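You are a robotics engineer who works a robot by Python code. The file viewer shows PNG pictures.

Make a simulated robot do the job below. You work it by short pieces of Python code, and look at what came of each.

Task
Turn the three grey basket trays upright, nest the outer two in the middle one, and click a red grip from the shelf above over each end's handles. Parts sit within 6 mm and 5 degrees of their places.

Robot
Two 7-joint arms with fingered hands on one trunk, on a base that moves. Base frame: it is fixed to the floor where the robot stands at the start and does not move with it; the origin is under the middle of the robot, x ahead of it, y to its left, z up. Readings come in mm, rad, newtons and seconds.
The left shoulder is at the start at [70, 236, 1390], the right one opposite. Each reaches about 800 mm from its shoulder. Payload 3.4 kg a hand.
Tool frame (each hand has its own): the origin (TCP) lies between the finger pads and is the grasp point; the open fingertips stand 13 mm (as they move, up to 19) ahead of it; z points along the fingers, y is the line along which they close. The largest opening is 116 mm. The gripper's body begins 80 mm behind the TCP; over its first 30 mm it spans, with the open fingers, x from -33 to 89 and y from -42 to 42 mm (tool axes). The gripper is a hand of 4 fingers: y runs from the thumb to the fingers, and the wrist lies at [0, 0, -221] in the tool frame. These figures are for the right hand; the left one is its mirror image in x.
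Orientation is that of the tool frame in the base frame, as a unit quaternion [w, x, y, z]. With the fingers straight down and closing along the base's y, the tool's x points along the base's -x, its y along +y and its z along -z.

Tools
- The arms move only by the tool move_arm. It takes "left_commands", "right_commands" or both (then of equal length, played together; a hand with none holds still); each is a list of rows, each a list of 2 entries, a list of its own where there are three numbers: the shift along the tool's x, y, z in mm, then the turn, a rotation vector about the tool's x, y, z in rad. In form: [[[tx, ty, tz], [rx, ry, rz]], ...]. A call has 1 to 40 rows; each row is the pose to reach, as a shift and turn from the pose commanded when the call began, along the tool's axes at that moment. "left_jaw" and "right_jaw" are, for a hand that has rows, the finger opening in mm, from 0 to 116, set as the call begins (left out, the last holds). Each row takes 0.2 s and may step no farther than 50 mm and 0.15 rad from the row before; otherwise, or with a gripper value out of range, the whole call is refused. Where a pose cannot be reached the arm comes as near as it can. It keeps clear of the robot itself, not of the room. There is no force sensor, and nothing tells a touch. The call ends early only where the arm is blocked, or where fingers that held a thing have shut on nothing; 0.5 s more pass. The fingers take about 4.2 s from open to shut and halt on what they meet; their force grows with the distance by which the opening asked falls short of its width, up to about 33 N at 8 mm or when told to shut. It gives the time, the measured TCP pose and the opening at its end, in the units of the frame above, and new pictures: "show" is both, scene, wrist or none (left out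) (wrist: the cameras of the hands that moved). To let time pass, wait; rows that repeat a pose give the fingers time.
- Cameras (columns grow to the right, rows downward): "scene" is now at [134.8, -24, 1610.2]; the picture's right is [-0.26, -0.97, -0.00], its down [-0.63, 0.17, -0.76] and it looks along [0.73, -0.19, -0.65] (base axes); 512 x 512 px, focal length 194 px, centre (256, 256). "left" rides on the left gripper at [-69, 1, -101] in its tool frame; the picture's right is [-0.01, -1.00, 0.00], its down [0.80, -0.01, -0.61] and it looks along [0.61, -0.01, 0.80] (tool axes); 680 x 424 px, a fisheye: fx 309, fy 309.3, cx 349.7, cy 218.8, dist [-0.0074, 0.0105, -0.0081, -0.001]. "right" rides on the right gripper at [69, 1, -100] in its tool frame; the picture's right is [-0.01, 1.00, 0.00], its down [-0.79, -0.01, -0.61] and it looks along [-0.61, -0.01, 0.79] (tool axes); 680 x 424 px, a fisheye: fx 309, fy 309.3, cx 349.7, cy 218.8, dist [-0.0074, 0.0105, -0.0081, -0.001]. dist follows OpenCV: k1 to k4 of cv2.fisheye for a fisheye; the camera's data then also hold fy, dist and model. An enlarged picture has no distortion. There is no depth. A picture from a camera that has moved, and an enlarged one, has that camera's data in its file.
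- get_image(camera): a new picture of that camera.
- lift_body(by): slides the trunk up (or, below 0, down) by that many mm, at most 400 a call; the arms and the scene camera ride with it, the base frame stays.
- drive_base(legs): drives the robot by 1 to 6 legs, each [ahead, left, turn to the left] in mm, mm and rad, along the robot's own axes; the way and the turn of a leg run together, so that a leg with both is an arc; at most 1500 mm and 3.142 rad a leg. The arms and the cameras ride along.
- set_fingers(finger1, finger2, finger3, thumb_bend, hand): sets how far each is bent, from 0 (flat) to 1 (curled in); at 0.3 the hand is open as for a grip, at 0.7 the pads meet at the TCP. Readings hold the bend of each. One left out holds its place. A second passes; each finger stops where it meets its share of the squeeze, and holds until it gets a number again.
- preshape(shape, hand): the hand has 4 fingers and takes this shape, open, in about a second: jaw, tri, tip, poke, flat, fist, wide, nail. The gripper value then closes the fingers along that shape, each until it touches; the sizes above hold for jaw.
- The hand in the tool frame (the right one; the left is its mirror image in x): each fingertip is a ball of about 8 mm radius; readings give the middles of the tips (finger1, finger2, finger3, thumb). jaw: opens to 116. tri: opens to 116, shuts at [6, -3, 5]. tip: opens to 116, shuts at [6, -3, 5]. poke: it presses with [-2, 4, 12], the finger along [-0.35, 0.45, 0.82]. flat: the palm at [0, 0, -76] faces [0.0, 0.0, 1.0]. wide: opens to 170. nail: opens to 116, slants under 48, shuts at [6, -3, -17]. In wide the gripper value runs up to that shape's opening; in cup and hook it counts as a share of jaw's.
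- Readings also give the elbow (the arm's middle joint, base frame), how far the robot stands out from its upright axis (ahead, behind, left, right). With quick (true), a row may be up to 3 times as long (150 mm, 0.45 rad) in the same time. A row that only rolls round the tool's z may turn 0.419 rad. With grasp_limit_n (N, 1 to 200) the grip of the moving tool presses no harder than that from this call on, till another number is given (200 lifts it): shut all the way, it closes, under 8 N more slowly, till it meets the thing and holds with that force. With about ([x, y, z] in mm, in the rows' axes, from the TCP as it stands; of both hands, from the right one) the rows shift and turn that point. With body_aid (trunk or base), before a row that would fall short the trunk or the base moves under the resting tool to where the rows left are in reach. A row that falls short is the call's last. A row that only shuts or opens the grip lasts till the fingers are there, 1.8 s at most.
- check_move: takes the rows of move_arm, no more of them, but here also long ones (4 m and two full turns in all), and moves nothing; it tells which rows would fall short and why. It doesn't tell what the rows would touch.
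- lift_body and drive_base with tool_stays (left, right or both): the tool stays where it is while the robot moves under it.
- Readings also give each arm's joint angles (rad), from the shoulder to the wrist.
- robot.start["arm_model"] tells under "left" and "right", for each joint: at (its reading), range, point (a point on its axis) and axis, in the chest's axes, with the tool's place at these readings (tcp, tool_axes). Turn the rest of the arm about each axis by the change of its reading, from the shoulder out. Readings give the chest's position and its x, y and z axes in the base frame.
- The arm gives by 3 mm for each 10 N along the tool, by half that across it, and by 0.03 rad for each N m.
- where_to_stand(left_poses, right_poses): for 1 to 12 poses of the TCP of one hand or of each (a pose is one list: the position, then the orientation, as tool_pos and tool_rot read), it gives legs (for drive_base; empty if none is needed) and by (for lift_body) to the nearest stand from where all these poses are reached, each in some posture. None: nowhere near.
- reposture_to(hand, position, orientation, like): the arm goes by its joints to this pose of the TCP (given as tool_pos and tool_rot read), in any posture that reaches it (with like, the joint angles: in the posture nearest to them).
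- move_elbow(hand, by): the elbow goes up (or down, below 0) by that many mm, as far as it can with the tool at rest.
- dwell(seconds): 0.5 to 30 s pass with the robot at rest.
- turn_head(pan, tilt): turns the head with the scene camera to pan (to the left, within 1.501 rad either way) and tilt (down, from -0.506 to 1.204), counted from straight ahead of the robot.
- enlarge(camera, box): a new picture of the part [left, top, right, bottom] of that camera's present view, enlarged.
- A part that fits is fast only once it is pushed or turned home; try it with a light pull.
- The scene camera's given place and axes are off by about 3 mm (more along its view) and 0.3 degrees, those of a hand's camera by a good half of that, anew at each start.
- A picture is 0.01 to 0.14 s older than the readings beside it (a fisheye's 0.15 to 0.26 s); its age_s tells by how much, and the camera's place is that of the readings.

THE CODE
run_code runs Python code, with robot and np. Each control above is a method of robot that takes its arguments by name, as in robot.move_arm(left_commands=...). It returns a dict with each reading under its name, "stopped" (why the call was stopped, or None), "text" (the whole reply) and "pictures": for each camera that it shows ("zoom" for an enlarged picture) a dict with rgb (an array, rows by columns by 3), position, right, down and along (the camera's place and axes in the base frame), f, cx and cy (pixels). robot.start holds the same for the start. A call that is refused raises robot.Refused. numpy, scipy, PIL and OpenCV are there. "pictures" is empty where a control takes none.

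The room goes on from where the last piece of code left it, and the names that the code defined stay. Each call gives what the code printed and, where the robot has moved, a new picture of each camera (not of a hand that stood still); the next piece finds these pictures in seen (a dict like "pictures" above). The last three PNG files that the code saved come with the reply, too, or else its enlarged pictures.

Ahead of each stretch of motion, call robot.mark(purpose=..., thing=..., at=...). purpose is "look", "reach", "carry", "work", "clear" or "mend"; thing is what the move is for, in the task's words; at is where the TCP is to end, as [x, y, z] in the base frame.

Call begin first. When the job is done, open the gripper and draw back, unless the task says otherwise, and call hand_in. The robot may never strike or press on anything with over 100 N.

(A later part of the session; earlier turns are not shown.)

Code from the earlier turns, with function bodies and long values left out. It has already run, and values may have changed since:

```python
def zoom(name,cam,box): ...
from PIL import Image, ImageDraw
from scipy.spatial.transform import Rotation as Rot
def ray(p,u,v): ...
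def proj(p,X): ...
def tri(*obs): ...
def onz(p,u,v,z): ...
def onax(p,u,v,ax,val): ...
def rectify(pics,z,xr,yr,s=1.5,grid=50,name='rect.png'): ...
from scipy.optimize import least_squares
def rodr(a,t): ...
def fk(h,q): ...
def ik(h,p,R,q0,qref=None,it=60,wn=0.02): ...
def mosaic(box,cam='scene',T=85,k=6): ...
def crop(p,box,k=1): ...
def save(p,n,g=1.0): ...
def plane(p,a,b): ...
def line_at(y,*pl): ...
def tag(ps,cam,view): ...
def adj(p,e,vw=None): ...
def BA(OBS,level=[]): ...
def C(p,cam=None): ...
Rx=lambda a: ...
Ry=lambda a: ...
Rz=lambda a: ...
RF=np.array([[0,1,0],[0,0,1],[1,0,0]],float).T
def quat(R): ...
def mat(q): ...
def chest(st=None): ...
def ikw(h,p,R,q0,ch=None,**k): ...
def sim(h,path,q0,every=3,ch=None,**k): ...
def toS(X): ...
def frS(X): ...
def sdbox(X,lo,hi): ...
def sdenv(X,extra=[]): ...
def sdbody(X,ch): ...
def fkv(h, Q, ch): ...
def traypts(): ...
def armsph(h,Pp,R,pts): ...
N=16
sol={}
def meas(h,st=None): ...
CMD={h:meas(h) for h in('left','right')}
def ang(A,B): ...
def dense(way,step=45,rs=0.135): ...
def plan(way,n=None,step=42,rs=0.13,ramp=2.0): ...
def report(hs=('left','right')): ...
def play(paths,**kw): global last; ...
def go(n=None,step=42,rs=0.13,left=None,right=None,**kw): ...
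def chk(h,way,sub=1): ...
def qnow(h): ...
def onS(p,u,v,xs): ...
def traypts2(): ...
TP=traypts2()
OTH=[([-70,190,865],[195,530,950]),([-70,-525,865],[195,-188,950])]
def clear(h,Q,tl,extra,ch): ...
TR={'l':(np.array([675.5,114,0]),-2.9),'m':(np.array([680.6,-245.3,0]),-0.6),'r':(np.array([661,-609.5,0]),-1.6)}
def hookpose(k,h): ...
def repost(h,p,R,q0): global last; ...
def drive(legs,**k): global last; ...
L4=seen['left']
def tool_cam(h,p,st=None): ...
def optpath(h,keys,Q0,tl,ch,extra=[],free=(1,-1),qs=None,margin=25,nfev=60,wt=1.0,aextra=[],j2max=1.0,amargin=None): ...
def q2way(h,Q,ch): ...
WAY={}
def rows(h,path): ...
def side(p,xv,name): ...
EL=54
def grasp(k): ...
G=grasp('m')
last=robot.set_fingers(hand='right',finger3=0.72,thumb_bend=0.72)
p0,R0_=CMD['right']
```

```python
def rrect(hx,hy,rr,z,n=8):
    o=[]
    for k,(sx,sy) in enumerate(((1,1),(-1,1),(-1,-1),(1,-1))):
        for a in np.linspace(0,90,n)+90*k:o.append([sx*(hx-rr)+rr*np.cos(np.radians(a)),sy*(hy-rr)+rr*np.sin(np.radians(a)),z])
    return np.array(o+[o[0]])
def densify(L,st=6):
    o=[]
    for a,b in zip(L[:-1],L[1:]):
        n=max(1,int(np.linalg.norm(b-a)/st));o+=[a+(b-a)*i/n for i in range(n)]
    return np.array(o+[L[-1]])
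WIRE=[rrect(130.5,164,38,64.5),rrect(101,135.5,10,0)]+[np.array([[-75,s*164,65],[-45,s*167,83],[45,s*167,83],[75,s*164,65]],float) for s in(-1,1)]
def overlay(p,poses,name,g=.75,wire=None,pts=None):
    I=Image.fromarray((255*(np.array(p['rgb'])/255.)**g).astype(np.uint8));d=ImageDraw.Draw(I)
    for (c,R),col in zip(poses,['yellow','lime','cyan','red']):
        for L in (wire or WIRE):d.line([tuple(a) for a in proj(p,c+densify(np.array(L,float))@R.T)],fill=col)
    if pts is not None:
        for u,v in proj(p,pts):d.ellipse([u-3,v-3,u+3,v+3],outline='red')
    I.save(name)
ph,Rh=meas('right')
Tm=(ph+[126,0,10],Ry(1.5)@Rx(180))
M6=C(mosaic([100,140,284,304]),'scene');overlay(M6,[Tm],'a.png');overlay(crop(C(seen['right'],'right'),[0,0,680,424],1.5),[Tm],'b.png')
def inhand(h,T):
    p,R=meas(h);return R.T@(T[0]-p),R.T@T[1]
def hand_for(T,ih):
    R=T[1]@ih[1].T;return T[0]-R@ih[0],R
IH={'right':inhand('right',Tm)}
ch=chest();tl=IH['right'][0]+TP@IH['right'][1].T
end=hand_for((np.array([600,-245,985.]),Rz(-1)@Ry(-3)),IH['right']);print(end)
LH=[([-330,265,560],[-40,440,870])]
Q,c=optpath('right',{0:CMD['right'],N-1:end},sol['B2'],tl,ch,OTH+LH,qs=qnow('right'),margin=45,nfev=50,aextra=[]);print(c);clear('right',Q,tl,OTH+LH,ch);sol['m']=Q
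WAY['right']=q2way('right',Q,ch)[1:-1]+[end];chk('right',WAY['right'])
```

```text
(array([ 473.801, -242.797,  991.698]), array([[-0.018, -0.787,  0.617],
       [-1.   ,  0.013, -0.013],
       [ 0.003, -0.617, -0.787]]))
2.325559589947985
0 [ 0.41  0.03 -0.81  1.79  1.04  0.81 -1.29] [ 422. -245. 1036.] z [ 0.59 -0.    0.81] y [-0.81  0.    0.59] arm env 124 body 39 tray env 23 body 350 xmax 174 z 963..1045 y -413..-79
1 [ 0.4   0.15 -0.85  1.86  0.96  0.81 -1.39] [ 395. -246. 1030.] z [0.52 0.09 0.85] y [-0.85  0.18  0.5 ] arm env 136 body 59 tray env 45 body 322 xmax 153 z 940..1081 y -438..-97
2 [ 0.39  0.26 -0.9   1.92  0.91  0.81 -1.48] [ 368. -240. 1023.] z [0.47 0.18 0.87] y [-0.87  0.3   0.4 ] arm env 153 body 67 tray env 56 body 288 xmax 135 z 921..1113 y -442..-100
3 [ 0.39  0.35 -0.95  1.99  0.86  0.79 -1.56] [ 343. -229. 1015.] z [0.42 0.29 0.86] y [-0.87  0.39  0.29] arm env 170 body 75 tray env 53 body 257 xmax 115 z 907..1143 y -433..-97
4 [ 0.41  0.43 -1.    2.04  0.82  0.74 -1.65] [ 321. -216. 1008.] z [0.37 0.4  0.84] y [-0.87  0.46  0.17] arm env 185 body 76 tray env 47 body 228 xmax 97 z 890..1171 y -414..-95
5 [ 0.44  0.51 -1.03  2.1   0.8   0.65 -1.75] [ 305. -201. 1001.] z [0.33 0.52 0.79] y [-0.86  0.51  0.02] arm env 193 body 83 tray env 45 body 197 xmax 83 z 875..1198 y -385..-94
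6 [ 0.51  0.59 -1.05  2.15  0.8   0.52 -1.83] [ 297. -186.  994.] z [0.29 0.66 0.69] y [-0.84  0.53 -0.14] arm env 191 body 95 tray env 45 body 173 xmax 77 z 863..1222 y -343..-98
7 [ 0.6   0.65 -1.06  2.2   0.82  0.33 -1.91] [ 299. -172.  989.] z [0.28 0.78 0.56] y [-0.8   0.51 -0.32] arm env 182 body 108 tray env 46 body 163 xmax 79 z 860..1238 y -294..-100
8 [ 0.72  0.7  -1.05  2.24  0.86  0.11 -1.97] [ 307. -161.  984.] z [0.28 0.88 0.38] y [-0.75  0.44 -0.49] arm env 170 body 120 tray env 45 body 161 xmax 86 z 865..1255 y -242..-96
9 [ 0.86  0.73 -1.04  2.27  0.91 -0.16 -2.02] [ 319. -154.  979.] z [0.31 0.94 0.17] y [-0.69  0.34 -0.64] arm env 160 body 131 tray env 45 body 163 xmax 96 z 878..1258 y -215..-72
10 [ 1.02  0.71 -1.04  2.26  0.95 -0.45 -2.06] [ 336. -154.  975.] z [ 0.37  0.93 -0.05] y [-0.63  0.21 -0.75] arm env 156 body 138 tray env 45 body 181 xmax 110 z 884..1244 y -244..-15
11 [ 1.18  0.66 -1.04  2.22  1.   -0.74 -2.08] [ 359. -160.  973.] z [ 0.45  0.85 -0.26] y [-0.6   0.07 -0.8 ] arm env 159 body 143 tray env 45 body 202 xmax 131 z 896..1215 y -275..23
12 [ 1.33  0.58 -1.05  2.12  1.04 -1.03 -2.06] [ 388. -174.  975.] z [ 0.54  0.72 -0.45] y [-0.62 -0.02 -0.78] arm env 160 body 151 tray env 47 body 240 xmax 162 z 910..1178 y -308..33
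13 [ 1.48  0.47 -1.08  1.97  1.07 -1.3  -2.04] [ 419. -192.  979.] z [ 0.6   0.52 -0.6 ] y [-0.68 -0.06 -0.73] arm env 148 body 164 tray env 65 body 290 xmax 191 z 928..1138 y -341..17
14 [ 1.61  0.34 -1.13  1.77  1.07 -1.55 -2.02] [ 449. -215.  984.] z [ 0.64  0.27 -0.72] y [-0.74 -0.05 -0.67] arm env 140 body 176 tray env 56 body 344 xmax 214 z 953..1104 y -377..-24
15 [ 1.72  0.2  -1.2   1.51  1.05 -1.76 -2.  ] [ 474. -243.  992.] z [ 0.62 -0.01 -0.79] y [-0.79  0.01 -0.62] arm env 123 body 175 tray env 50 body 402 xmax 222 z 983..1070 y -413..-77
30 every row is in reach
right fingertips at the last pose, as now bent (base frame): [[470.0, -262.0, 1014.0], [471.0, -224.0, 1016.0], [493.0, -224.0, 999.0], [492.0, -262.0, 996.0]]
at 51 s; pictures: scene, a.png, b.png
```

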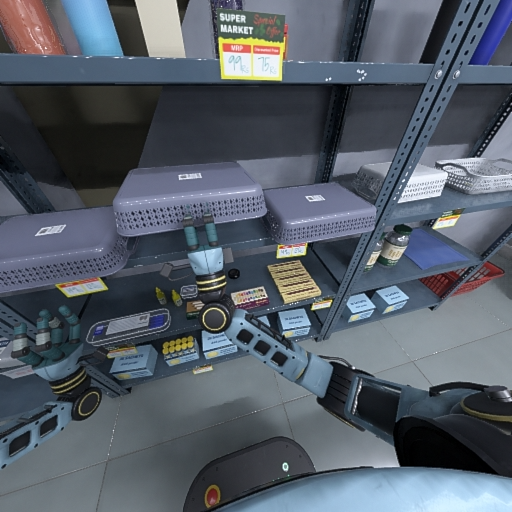

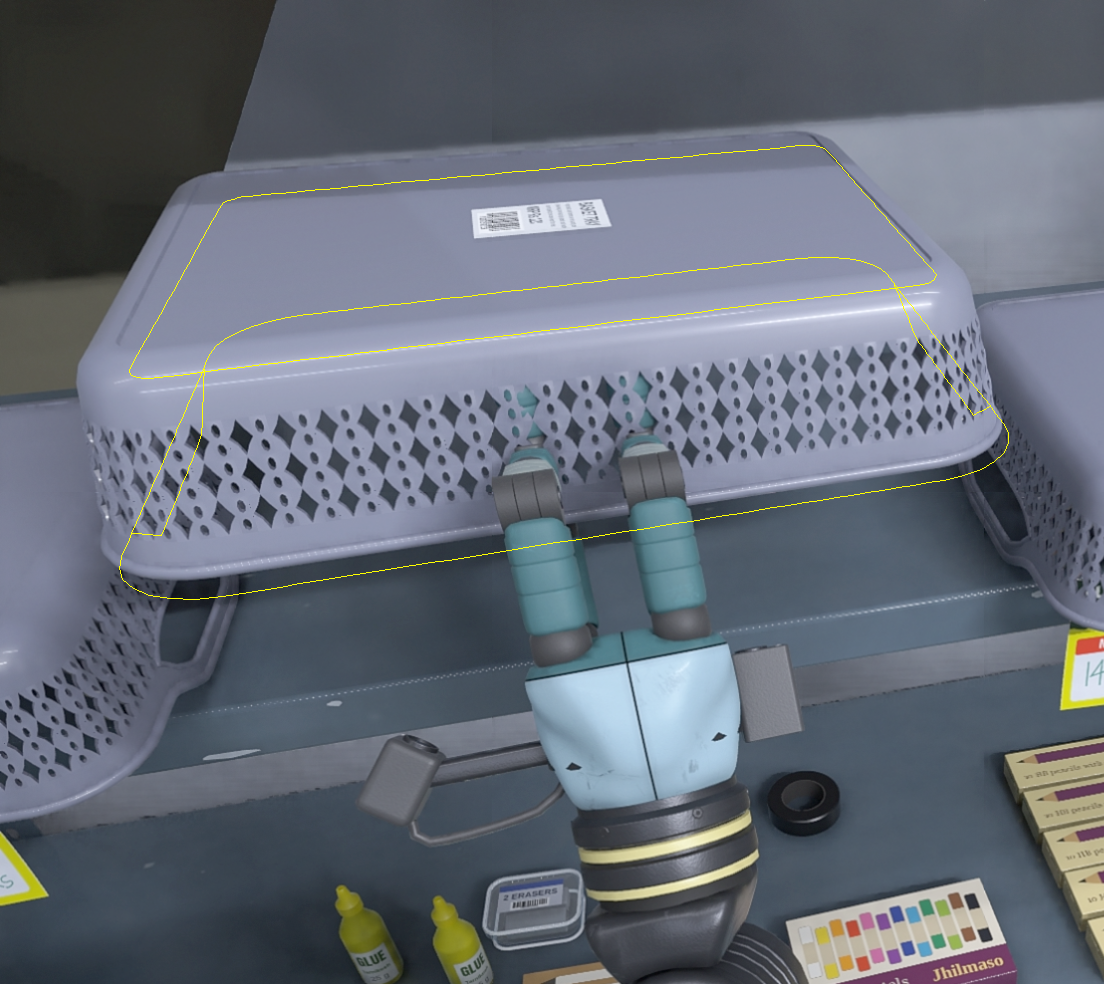

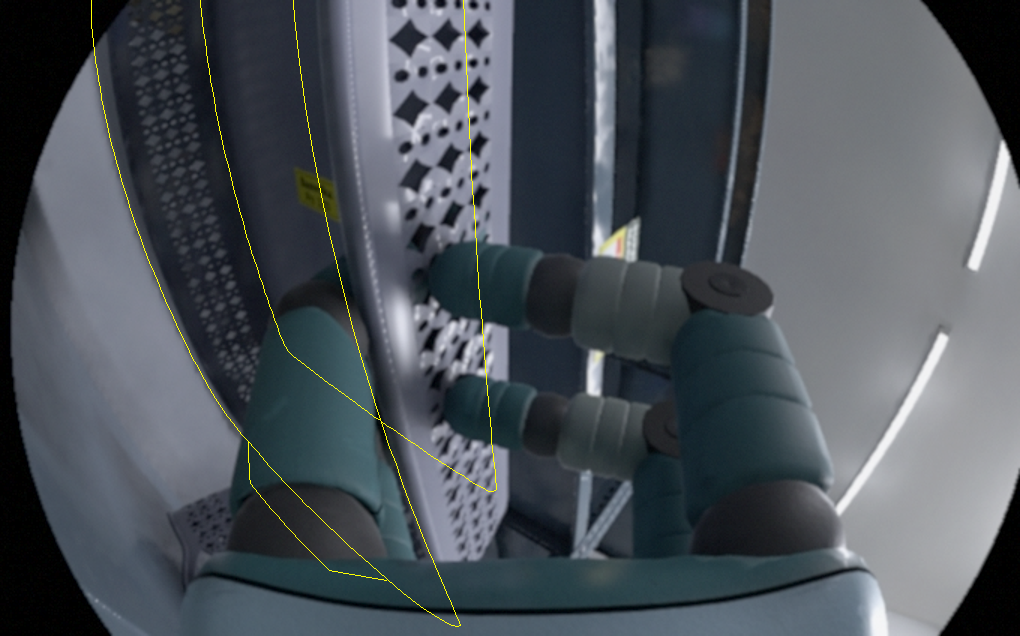

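```python
robot.mark(purpose='work',thing='middle grey basket tray, turned upright',at=end[0].round().tolist())
go(right=WAY['right'],rs=0.12)
print(last['right_fingertips'],last['right_bend'])
```

```text
t 57.9 stopped None chest [-82.1, -228.2, 989.6]
right [ 471.7 -243.6  991.1] err [-2.1 -0.8 -0.6] [-0.     0.002  0.001] w 13.1 q [2.016, 0.253, -1.538, 1.52, 1.361, -1.525, -1.892] elb [219.2, -520.7, 1106.1]
[[18.8, -12.3, -19.7], [-18.8, -15.7, -21.0], [-19.5, -20.7, 6.7], [18.8, -17.2, 8.0]] [0.86, 0.88, 0.6, 0.68]
at 58 s; pictures: scene, right
```

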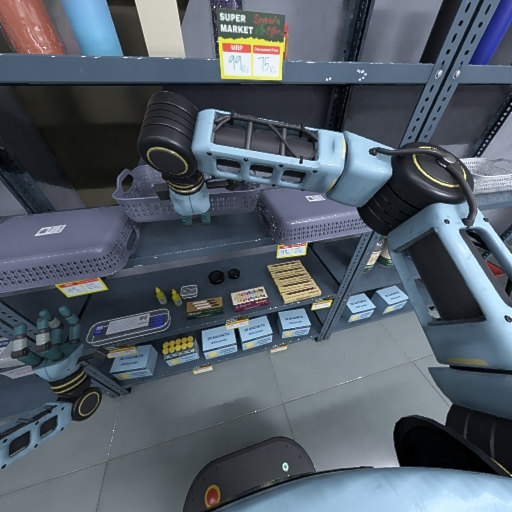

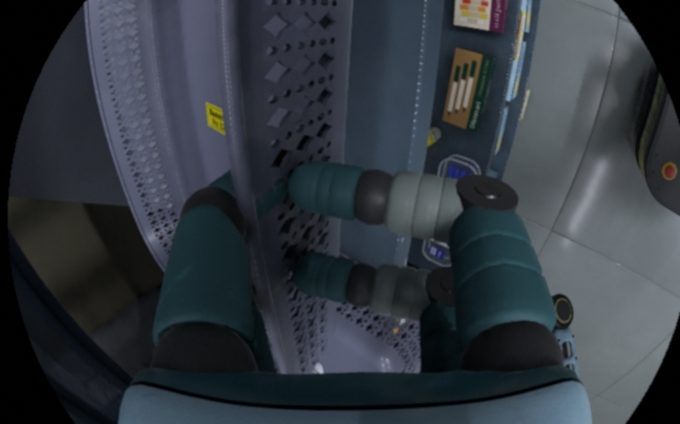

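```python
Rp7=crop(C(seen['right'],'right'),[0,0,500,424],2)
M7=C(mosaic([100,150,284,232]),'scene')
p,R=meas('right');Tm=(p+R@IH['right'][0],R@IH['right'][1])
overlay(M7,[Tm],'a.png');overlay(Rp7,[Tm],'b.png',.6)
Lp7=crop(robot.get_image(camera='left')['pictures']['left'],[0,0,680,424],1.5)
```

```text
at 58 s; pictures: a.png, b.png
```

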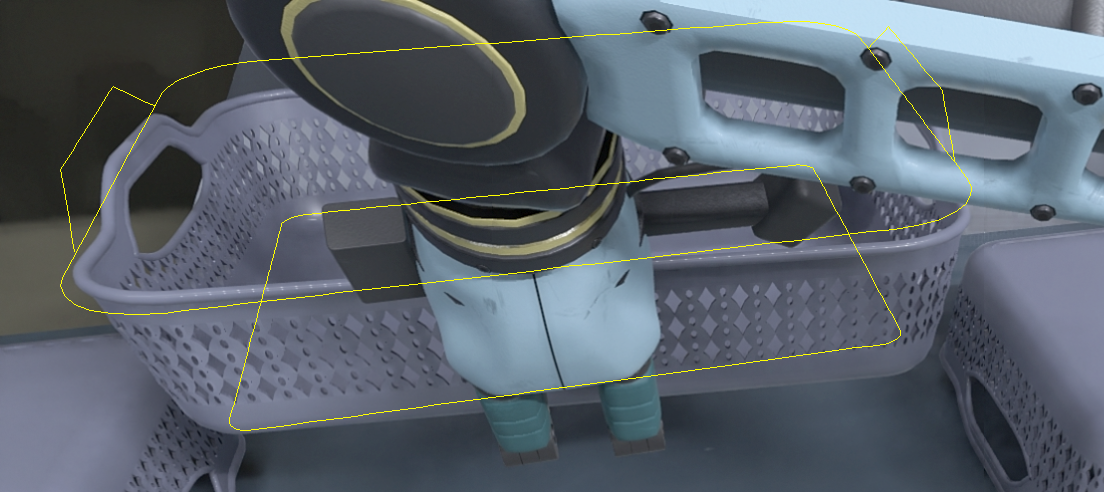

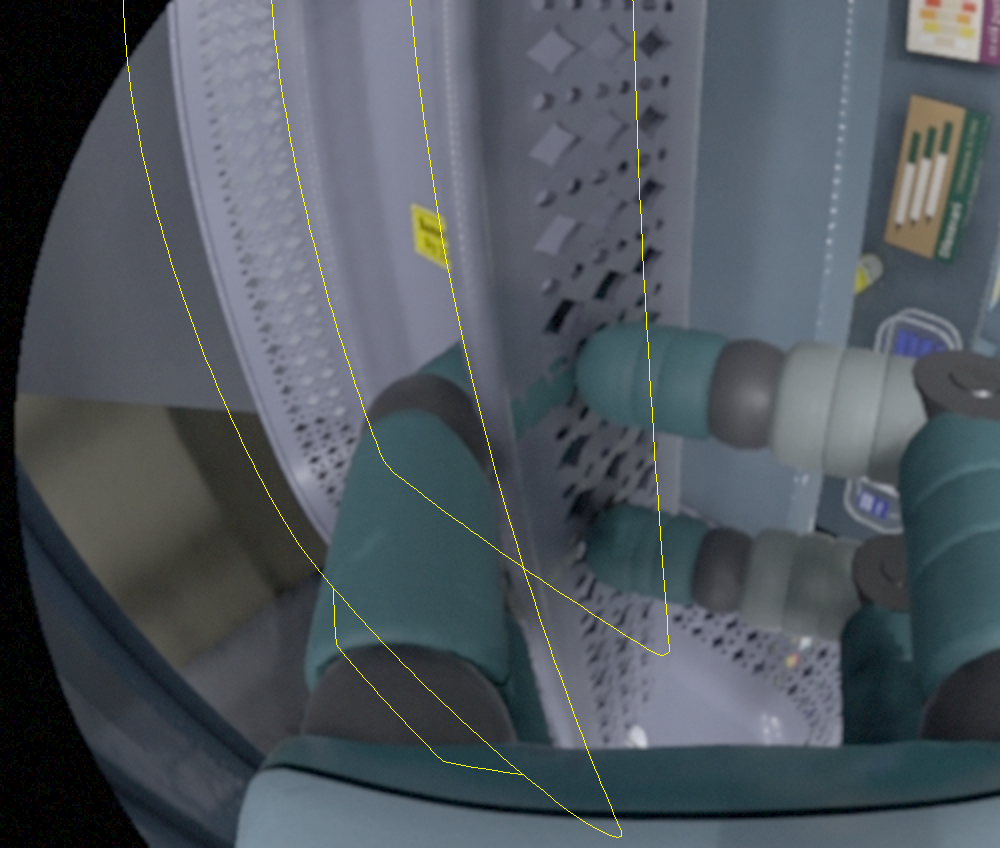

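```python
RIM=densify(rrect(128,161.5,36,64,12),2)
HB={s:densify(np.array([[-45,s*165,81.],[45,s*165,81.]]),2) for s in(-1,1)}
PART={'rim':RIM,'near':RIM[RIM[:,0]<-60],'far':RIM[RIM[:,0]>60],'hl':HB[1],'hr':HB[-1]}
def segdist(uv,pt):
    a=uv[:-1];b=uv[1:];d=b-a;L=(d*d).sum(1);t=np.clip(((pt-a)*d).sum(1)/np.maximum(L,1e-9),0,1);e=pt-(a+t[:,None]*d);n=np.linalg.norm(e,axis=1)
    return n,np.sign(d[:,0]*e[:,1]-d[:,1]*e[:,0])
def fitray(T,obs,prior=(30,30,30,.2,.2,.2),parts=None):
    parts=parts or PART
    def pose(x):return T[0]+x[:3],Rot.from_rotvec(x[3:]).as_matrix()@T[1]
    def f(x):
        c,R=pose(x);r=[]
        for p,part,pts,sg in obs:
            L=parts[part];ok=np.linalg.norm(np.diff(L,axis=0),axis=1)<10;uv=proj(p,c+L@R.T)
            for pt in pts:
                n,s=segdist(uv,np.array(pt,float));n[~ok]=1e9;i=n.argmin();r.append(n[i]*s[i]/sg)
        return np.r_[r,x/np.array(prior)]
    s=least_squares(f,np.zeros(6),x_scale=[1,1,1,.01,.01,.01]);c,R=pose(s.x)
    print('c',c.round(1),'rpy',Rot.from_matrix(R).as_euler('xyz',degrees=True).round(1),'res',s.fun[:-6].round(1));return c,R
Tm=fitray(Tm,[(M7,'near',[(150,296),(250,292),(350,286),(700,258),(800,252),(900,243),(84,268),(963,213)],1.5),(M7,'far',[(270,96),(310,93),(215,112)],1.5),(Rp7,'near',[(463,20),(472,200),(490,350),(540,620)],6),(Rp7,'far',[(180,50),(200,220),(262,400),(320,505)],2)])
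overlay(M7,[Tm],'a.png',wire=[RIM,HB[1],HB[-1]]);overlay(Rp7,[Tm],'b.png',.6,wire=[RIM]);overlay(Lp7,[Tm],'c.png',.6,wire=[RIM])
IH['right']=inhand('right',Tm);print(IH['right'])
```

```text
c [ 597.6 -248.8  972. ] rpy [ 1.2  1.1 -4.5] res [-1.9 -0.1  0.6 -1.6 -0.9 -2.  -1.1 -0.5  1.   0.4  1.7  2.4  1.9  1.7  0.7 -1.9  2.2 -0.6 -4.9]
(array([  2.975, -87.504,  92.558]), array([[ 0.061, -0.998,  0.025],
       [-0.774, -0.063, -0.629],
       [ 0.63 ,  0.019, -0.777]]))
at 58 s; pictures: a.png, b.png, c.png
```

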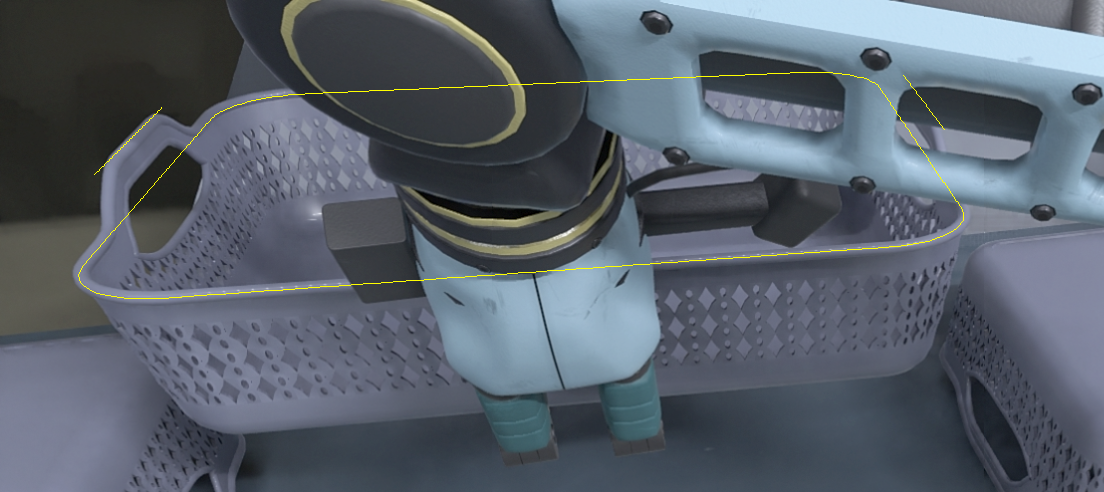

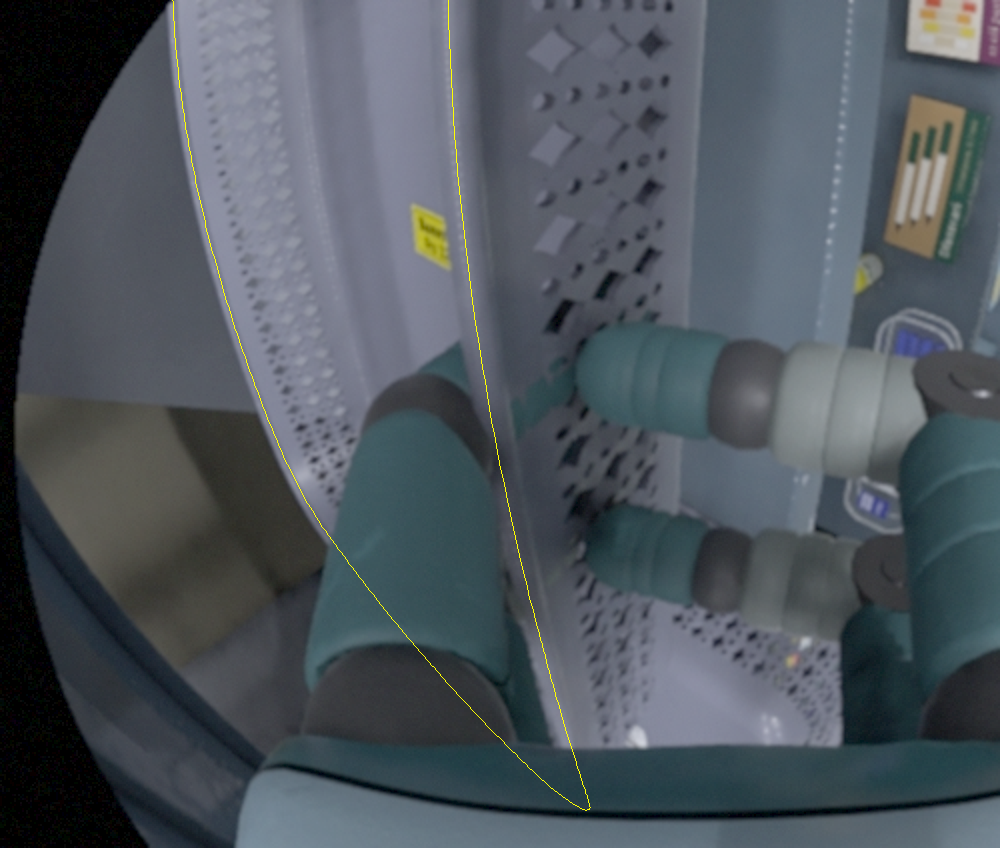

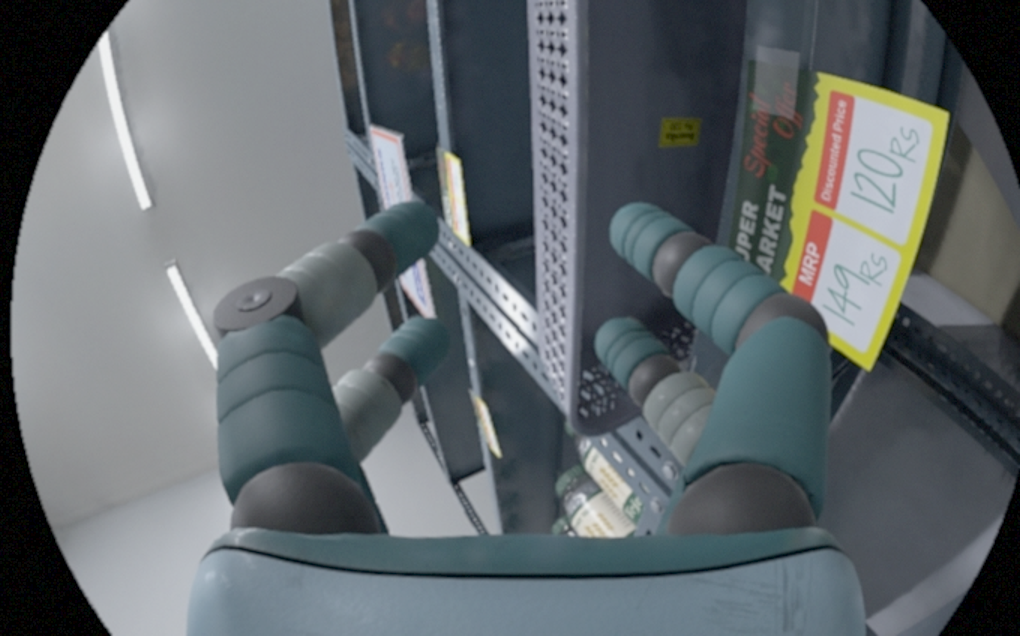

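```python
RM=Rz(-1.5)
w=[hand_for((np.array([655,-246,940.]),RM),IH['right']),hand_for((np.array([679,-246,877.]),RM),IH['right'])]
robot.mark(purpose='carry',thing='middle grey basket tray',at=(w[-1][0]-[0,0,12]).round().tolist())
go(right=w,step=28)
Rp8=crop(C(robot.get_image(camera='right')['pictures']['right'],'right'),[0,0,500,424],2)
M8=C(mosaic([120,170,284,252]),'scene')
def held(h):
    p,R=meas(h);return p+R@IH[h][0],R@IH[h][1]
Tm=held('right');print(Tm[0])
overlay(M8,[Tm],'a.png',wire=[RIM,HB[1],HB[-1]]);overlay(Rp8,[Tm],'b.png',.6,wire=[RIM])
```

```text
t 59.8 stopped None chest [-81.9, -228.1, 989.9]
right [ 552.2 -246.   893.5] err [-0.5  1.1 -0.2] [-0.002 -0.001  0.003] w 13.2 q [1.824, 0.187, -1.672, 1.311, 1.206, -1.274, -2.021] elb [239.7, -502.4, 1057.2]
[ 678.511 -244.576  876.879]
at 60 s; pictures: scene, right, a.png, b.png
```

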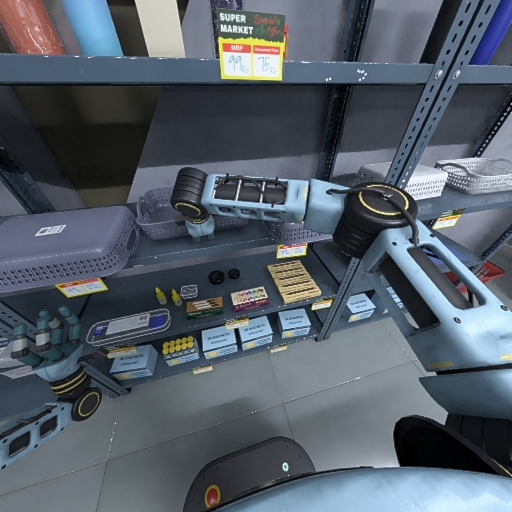

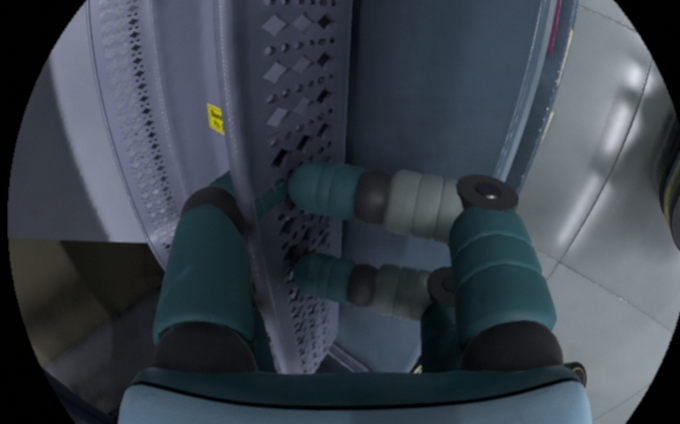

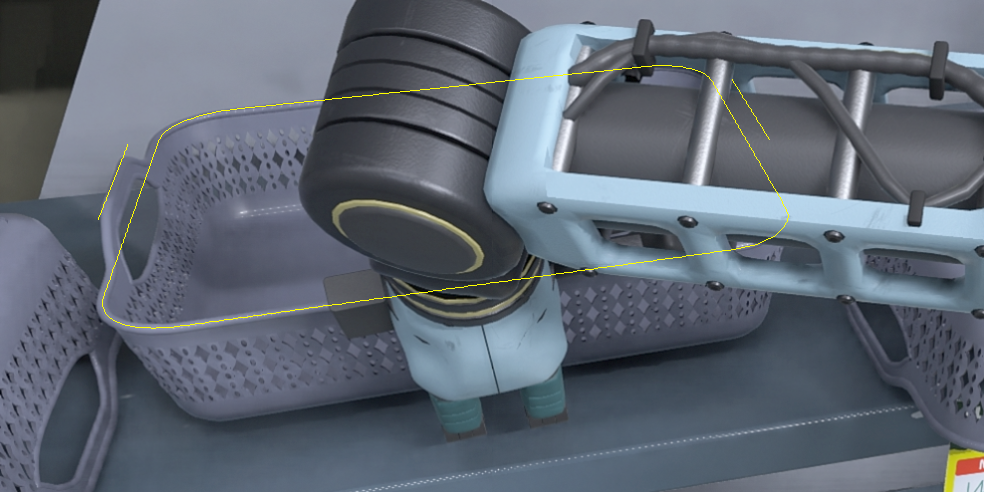

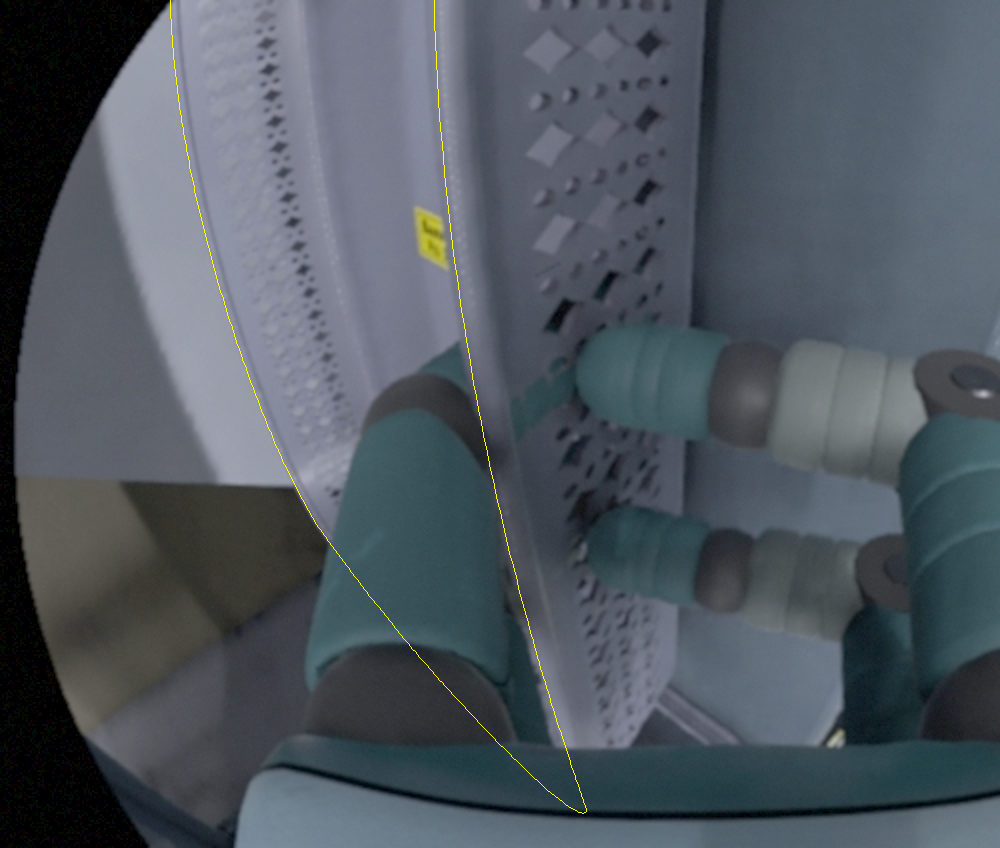

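```python
p0,R0_=CMD['right']
play({'right':[(p0+[0,0,-5],R0_),(p0+[0,0,-9],R0_),(p0+[0,0,-11],R0_)]})
robot.mark(purpose='clear',thing='middle grey basket tray',at=(p0+[-45,0,80]).round().tolist())
last=robot.set_fingers(hand='right',finger3=0.39,thumb_bend=0.39);print(last['right_fingertips'],last['right_bend']);report(['right'])
M9=C(mosaic([0,170,410,300]),'scene')
rectify([M9],948.5,(380,800),(-830,330),1.6,name='a.png');rectify([M9],884,(380,800),(-830,330),1.6,name='b.png')
rectify([L4],948.5,(380,800),(-130,330),1.6,name='c.png')
```

```text
t 60.6 stopped None chest [-83.3, -229.6, 989.5]
right [ 551.5 -246.1  886.9] err [-1.2  1.   4.2] [-0.003 -0.005  0.001] w 13.1 q [1.81, 0.194, -1.681, 1.328, 1.185, -1.262, -2.002] elb [244.9, -502.6, 1052.6]
[[19.9, -16.1, -22.3], [-18.6, -17.4, -22.2], [-18.8, -53.3, 6.1], [18.9, -56.1, 3.8]] [0.89, 0.89, 0.39, 0.38]
t 62.0 stopped None chest [-81.2, -229.6, 989.4]
right [ 551.6 -246.1  882.6] err [-1.1  1.  -0.1] [-0.002  0.005  0.003] w 32.3 q [1.806, 0.19, -1.681, 1.319, 1.192, -1.262, -2.009] elb [241.4, -500.8, 1053.1]
at 62 s; pictures: scene, right, a.png, b.png, c.png
```

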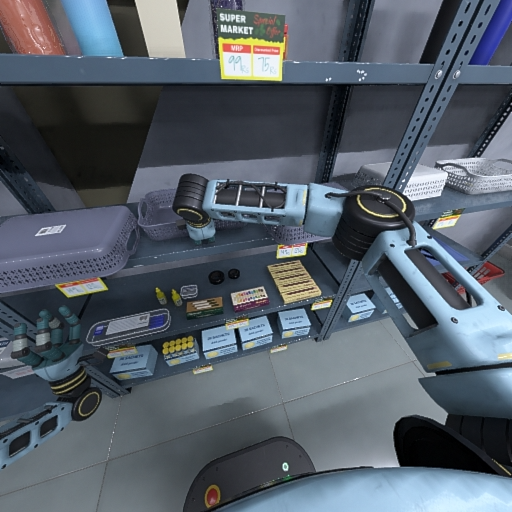

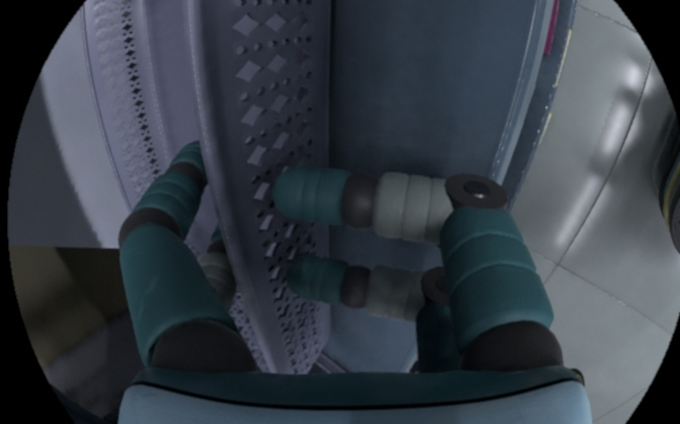

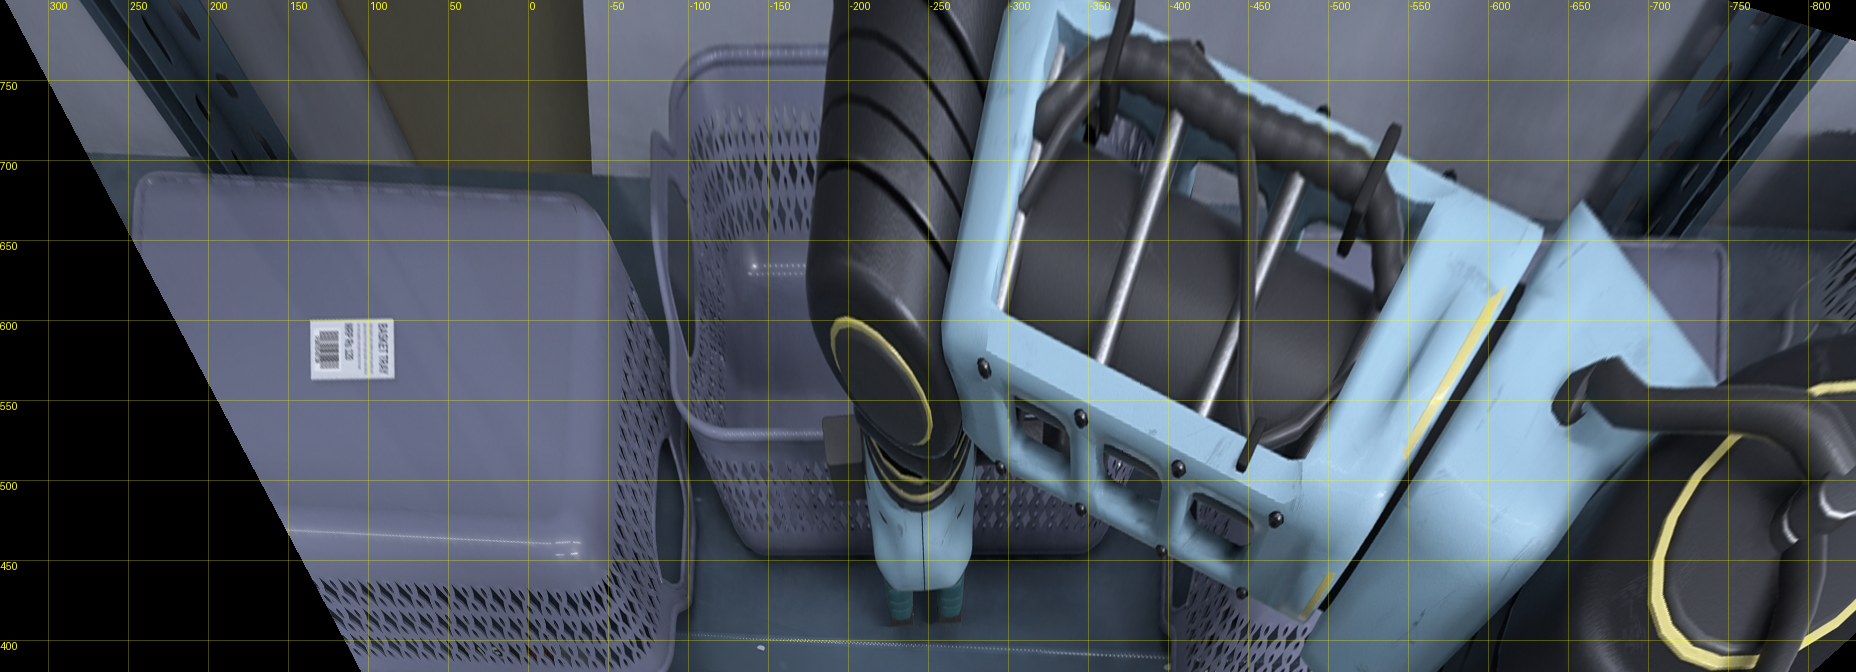

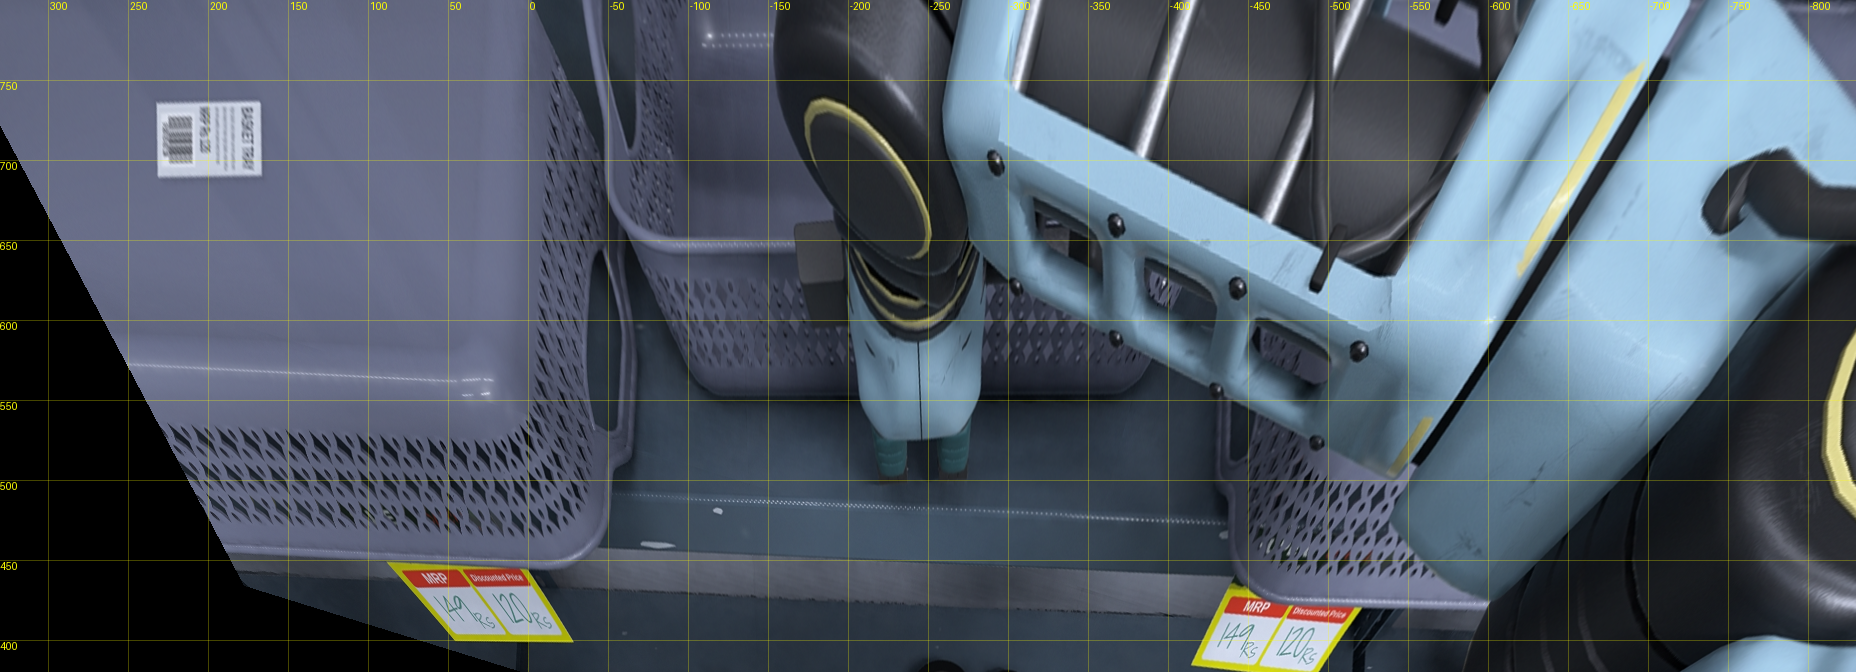

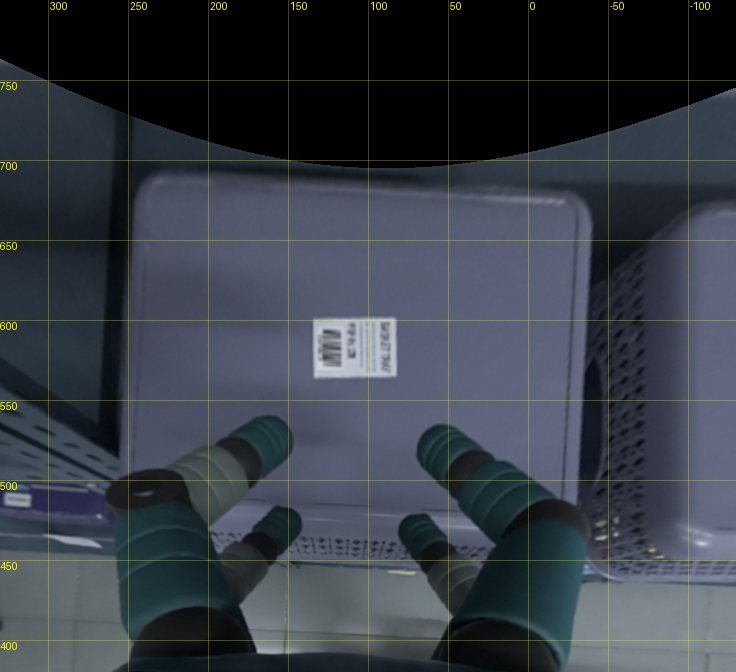

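```python
TR['l']=(np.array([582.5,109,0]),-2.5)
def grasp(k,zt=932):
    c,y=TR[k];R=Rz(y)@Ry(-EL)@RF
    f=lambda dx,z:c+Rz(y)@[-130.5+dx,0,z]
    return [(f(-30,860),R),(f(-14,900),R),(f(-10,922),R),(f(-0.5,zt),R)]
Gr,Gl=grasp('r'),grasp('l');ch=chest()
MID=[([38,-160,865],[305,178,950])]
p0,R0_=CMD['right']
ex=[(p0+[-10,0,14],R0_),(p0+[-15,0,42],R0_),(p0+[-35,-5,85],R0_)]
qa=ikw('right',*ex[-1],qnow('right'),qref=qnow('right'))[0];qb=ikw('right',*Gr[0],[.5,.8,-1.2,1.5,1.2,1.5,-.6])[0];n=14
Q,c=optpath('right',{0:ex[-1],n-1:Gr[0]},np.linspace(qa,qb,n),None,ch,qs=qa,margin=30,wt=2,aextra=OTH+MID,j2max=1.1,free=(2,-2));print(c);clear('right',Q,None,OTH+MID,ch)
WAY['right']=ex+q2way('right',Q,ch)[1:-1]+Gr[:2];chk('right',WAY['right']);qGr=Q[-1]
```

```text
7.36512079284674
0 [ 1.95  0.25 -1.58  1.4   1.3  -1.41 -2.03] [ 518. -252.  968.] z [ 0.63  0.   -0.78] y [-0.78 -0.04 -0.63] arm env 103 body 174 
1 [ 1.92  0.5  -1.6   1.69  1.35 -1.13 -1.9 ] [ 495. -254.  953.] z [ 0.63  0.27 -0.73] y [-0.77  0.08 -0.63] arm env 92 body 193 
2 [ 1.87  0.72 -1.64  1.9   1.35 -0.81 -1.79] [ 472. -258.  940.] z [ 0.6   0.51 -0.61] y [-0.78  0.22 -0.59] arm env 84 body 196 
3 [ 1.79  0.91 -1.71  2.03  1.31 -0.46 -1.71] [ 454. -265.  927.] z [ 0.58  0.69 -0.43] y [-0.79  0.35 -0.5 ] arm env 77 body 201 
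4 [ 1.68  1.05 -1.78  2.09  1.24 -0.09 -1.65] [ 437. -277.  916.] z [ 0.55  0.81 -0.21] y [-0.81  0.45 -0.38] arm env 75 body 207 
5 [ 1.56  1.12 -1.86  2.09  1.18  0.29 -1.6 ] [ 421. -295.  905.] z [0.52 0.85 0.03] y [-0.82  0.51 -0.25] arm env 78 body 210 
6 [ 1.43  1.14 -1.91  2.04  1.13  0.65 -1.53] [ 404. -317.  896.] z [0.5  0.83 0.25] y [-0.84  0.54 -0.11] arm env 88 body 211 
7 [ 1.3   1.13 -1.93  1.97  1.1   0.97 -1.45] [ 386. -346.  888.] z [0.47 0.76 0.45] y [-0.85  0.52  0.02] arm env 102 body 209 
8 [ 1.18  1.11 -1.93  1.9   1.09  1.23 -1.36] [ 370. -380.  881.] z [0.46 0.65 0.6 ] y [-0.87  0.48  0.15] arm env 116 body 206 
9 [ 1.08  1.11 -1.91  1.85  1.11  1.45 -1.23] [ 357. -418.  875.] z [0.46 0.52 0.71] y [-0.87  0.41  0.27] arm env 128 body 203 
10 [ 0.98  1.11 -1.86  1.79  1.15  1.62 -1.08] [ 351. -460.  870.] z [0.48 0.39 0.79] y [-0.87  0.32  0.37] arm env 133 body 204 
11 [ 0.9   1.12 -1.8   1.75  1.24  1.73 -0.91] [ 354. -505.  866.] z [0.51 0.25 0.82] y [-0.86  0.23  0.46] arm env 129 body 210 
12 [ 0.85  1.13 -1.72  1.69  1.36  1.77 -0.7 ] [ 369. -552.  863.] z [0.55 0.12 0.83] y [-0.83  0.13  0.54] arm env 114 body 223 
13 [ 0.81  1.14 -1.65  1.63  1.5   1.77 -0.49] [ 389. -602.  860.] z [ 0.59 -0.02  0.81] y [-0.81  0.03  0.59] arm env 94 body 237 
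30 every row is in reach
right fingertips at the last pose, as now bent (base frame): [[404.0, -583.0, 872.0], [404.0, -621.0, 871.0], [450.0, -623.0, 873.0], [453.0, -585.0, 871.0]]
at 62 s; pictures: scene
```

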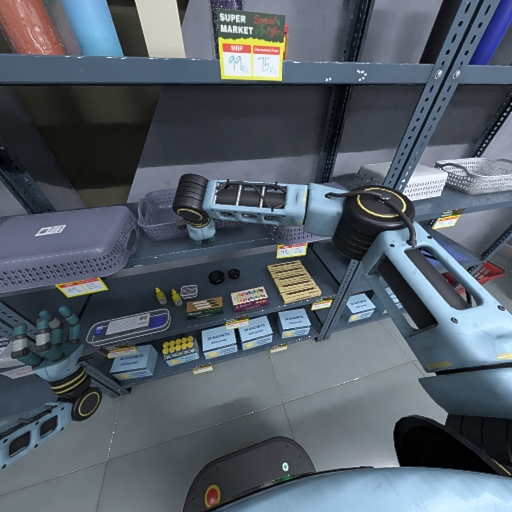

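```python
robot.mark(purpose='reach',thing='front walls of the two outer basket trays',at=Gr[-1][0].round().tolist())
last=robot.set_fingers(hand='left',finger1=0.89,finger2=0.89,finger3=0.39,thumb_bend=0.39);print(last['left_fingertips'],last['left_bend'])
go(right=WAY['right'],left=Gl[:2],rs=0.135)
print(last['left_fingertips'],last['left_bend'])
def upside(k):
    c,y=TR[k];return c+[0,0,948.5],Rz(y)@Rx(180)
for h,k,n in(('left','l','a.png'),('right','r','b.png')):
    overlay(crop(C(robot.get_image(camera=h)['pictures'][h],h),[80,0,600,424],1.5),[upside(k)],n,.7,wire=[RIM])
M10=C(mosaic([120,170,284,252]),'scene');overlay(M10,[(np.array([680,-245,869.]),Rz(-1))],'c.png',wire=[RIM])
```

```text
[[-19.1, -15.2, -18.7], [19.1, -16.1, -19.0], [19.0, -52.5, 5.2], [-18.6, -53.0, 5.4]] [0.87, 0.87, 0.39, 0.39]
t 70.0 stopped None chest [-82.1, -229.1, 989.3]
left [438.4 115.5 899. ] err [ 0.3  0.2 -1. ] [ 0.001 -0.008  0.003] w 30.0 q [0.744, 1.19, -1.433, 1.674, 1.484, 1.614, -0.478] elb [92.1, 246.0, 896.0]
right [ 403.8 -604.2  899.7] err [-1.4 -1.7 -0.3] [-0.002  0.     0.001] w 30.7 q [0.037, -0.157, 0.511, 1.721, 2.608, -0.948, -2.464] elb [13.1, -442.9, 719.1]
[[-19.1, -16.8, -21.7], [19.2, -17.8, -22.6], [19.0, -52.5, 5.2], [-18.6, -53.0, 5.4]] [0.89, 0.89, 0.39, 0.39]
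at 70 s; pictures: scene, right, left, a.png, b.png, c.png
```

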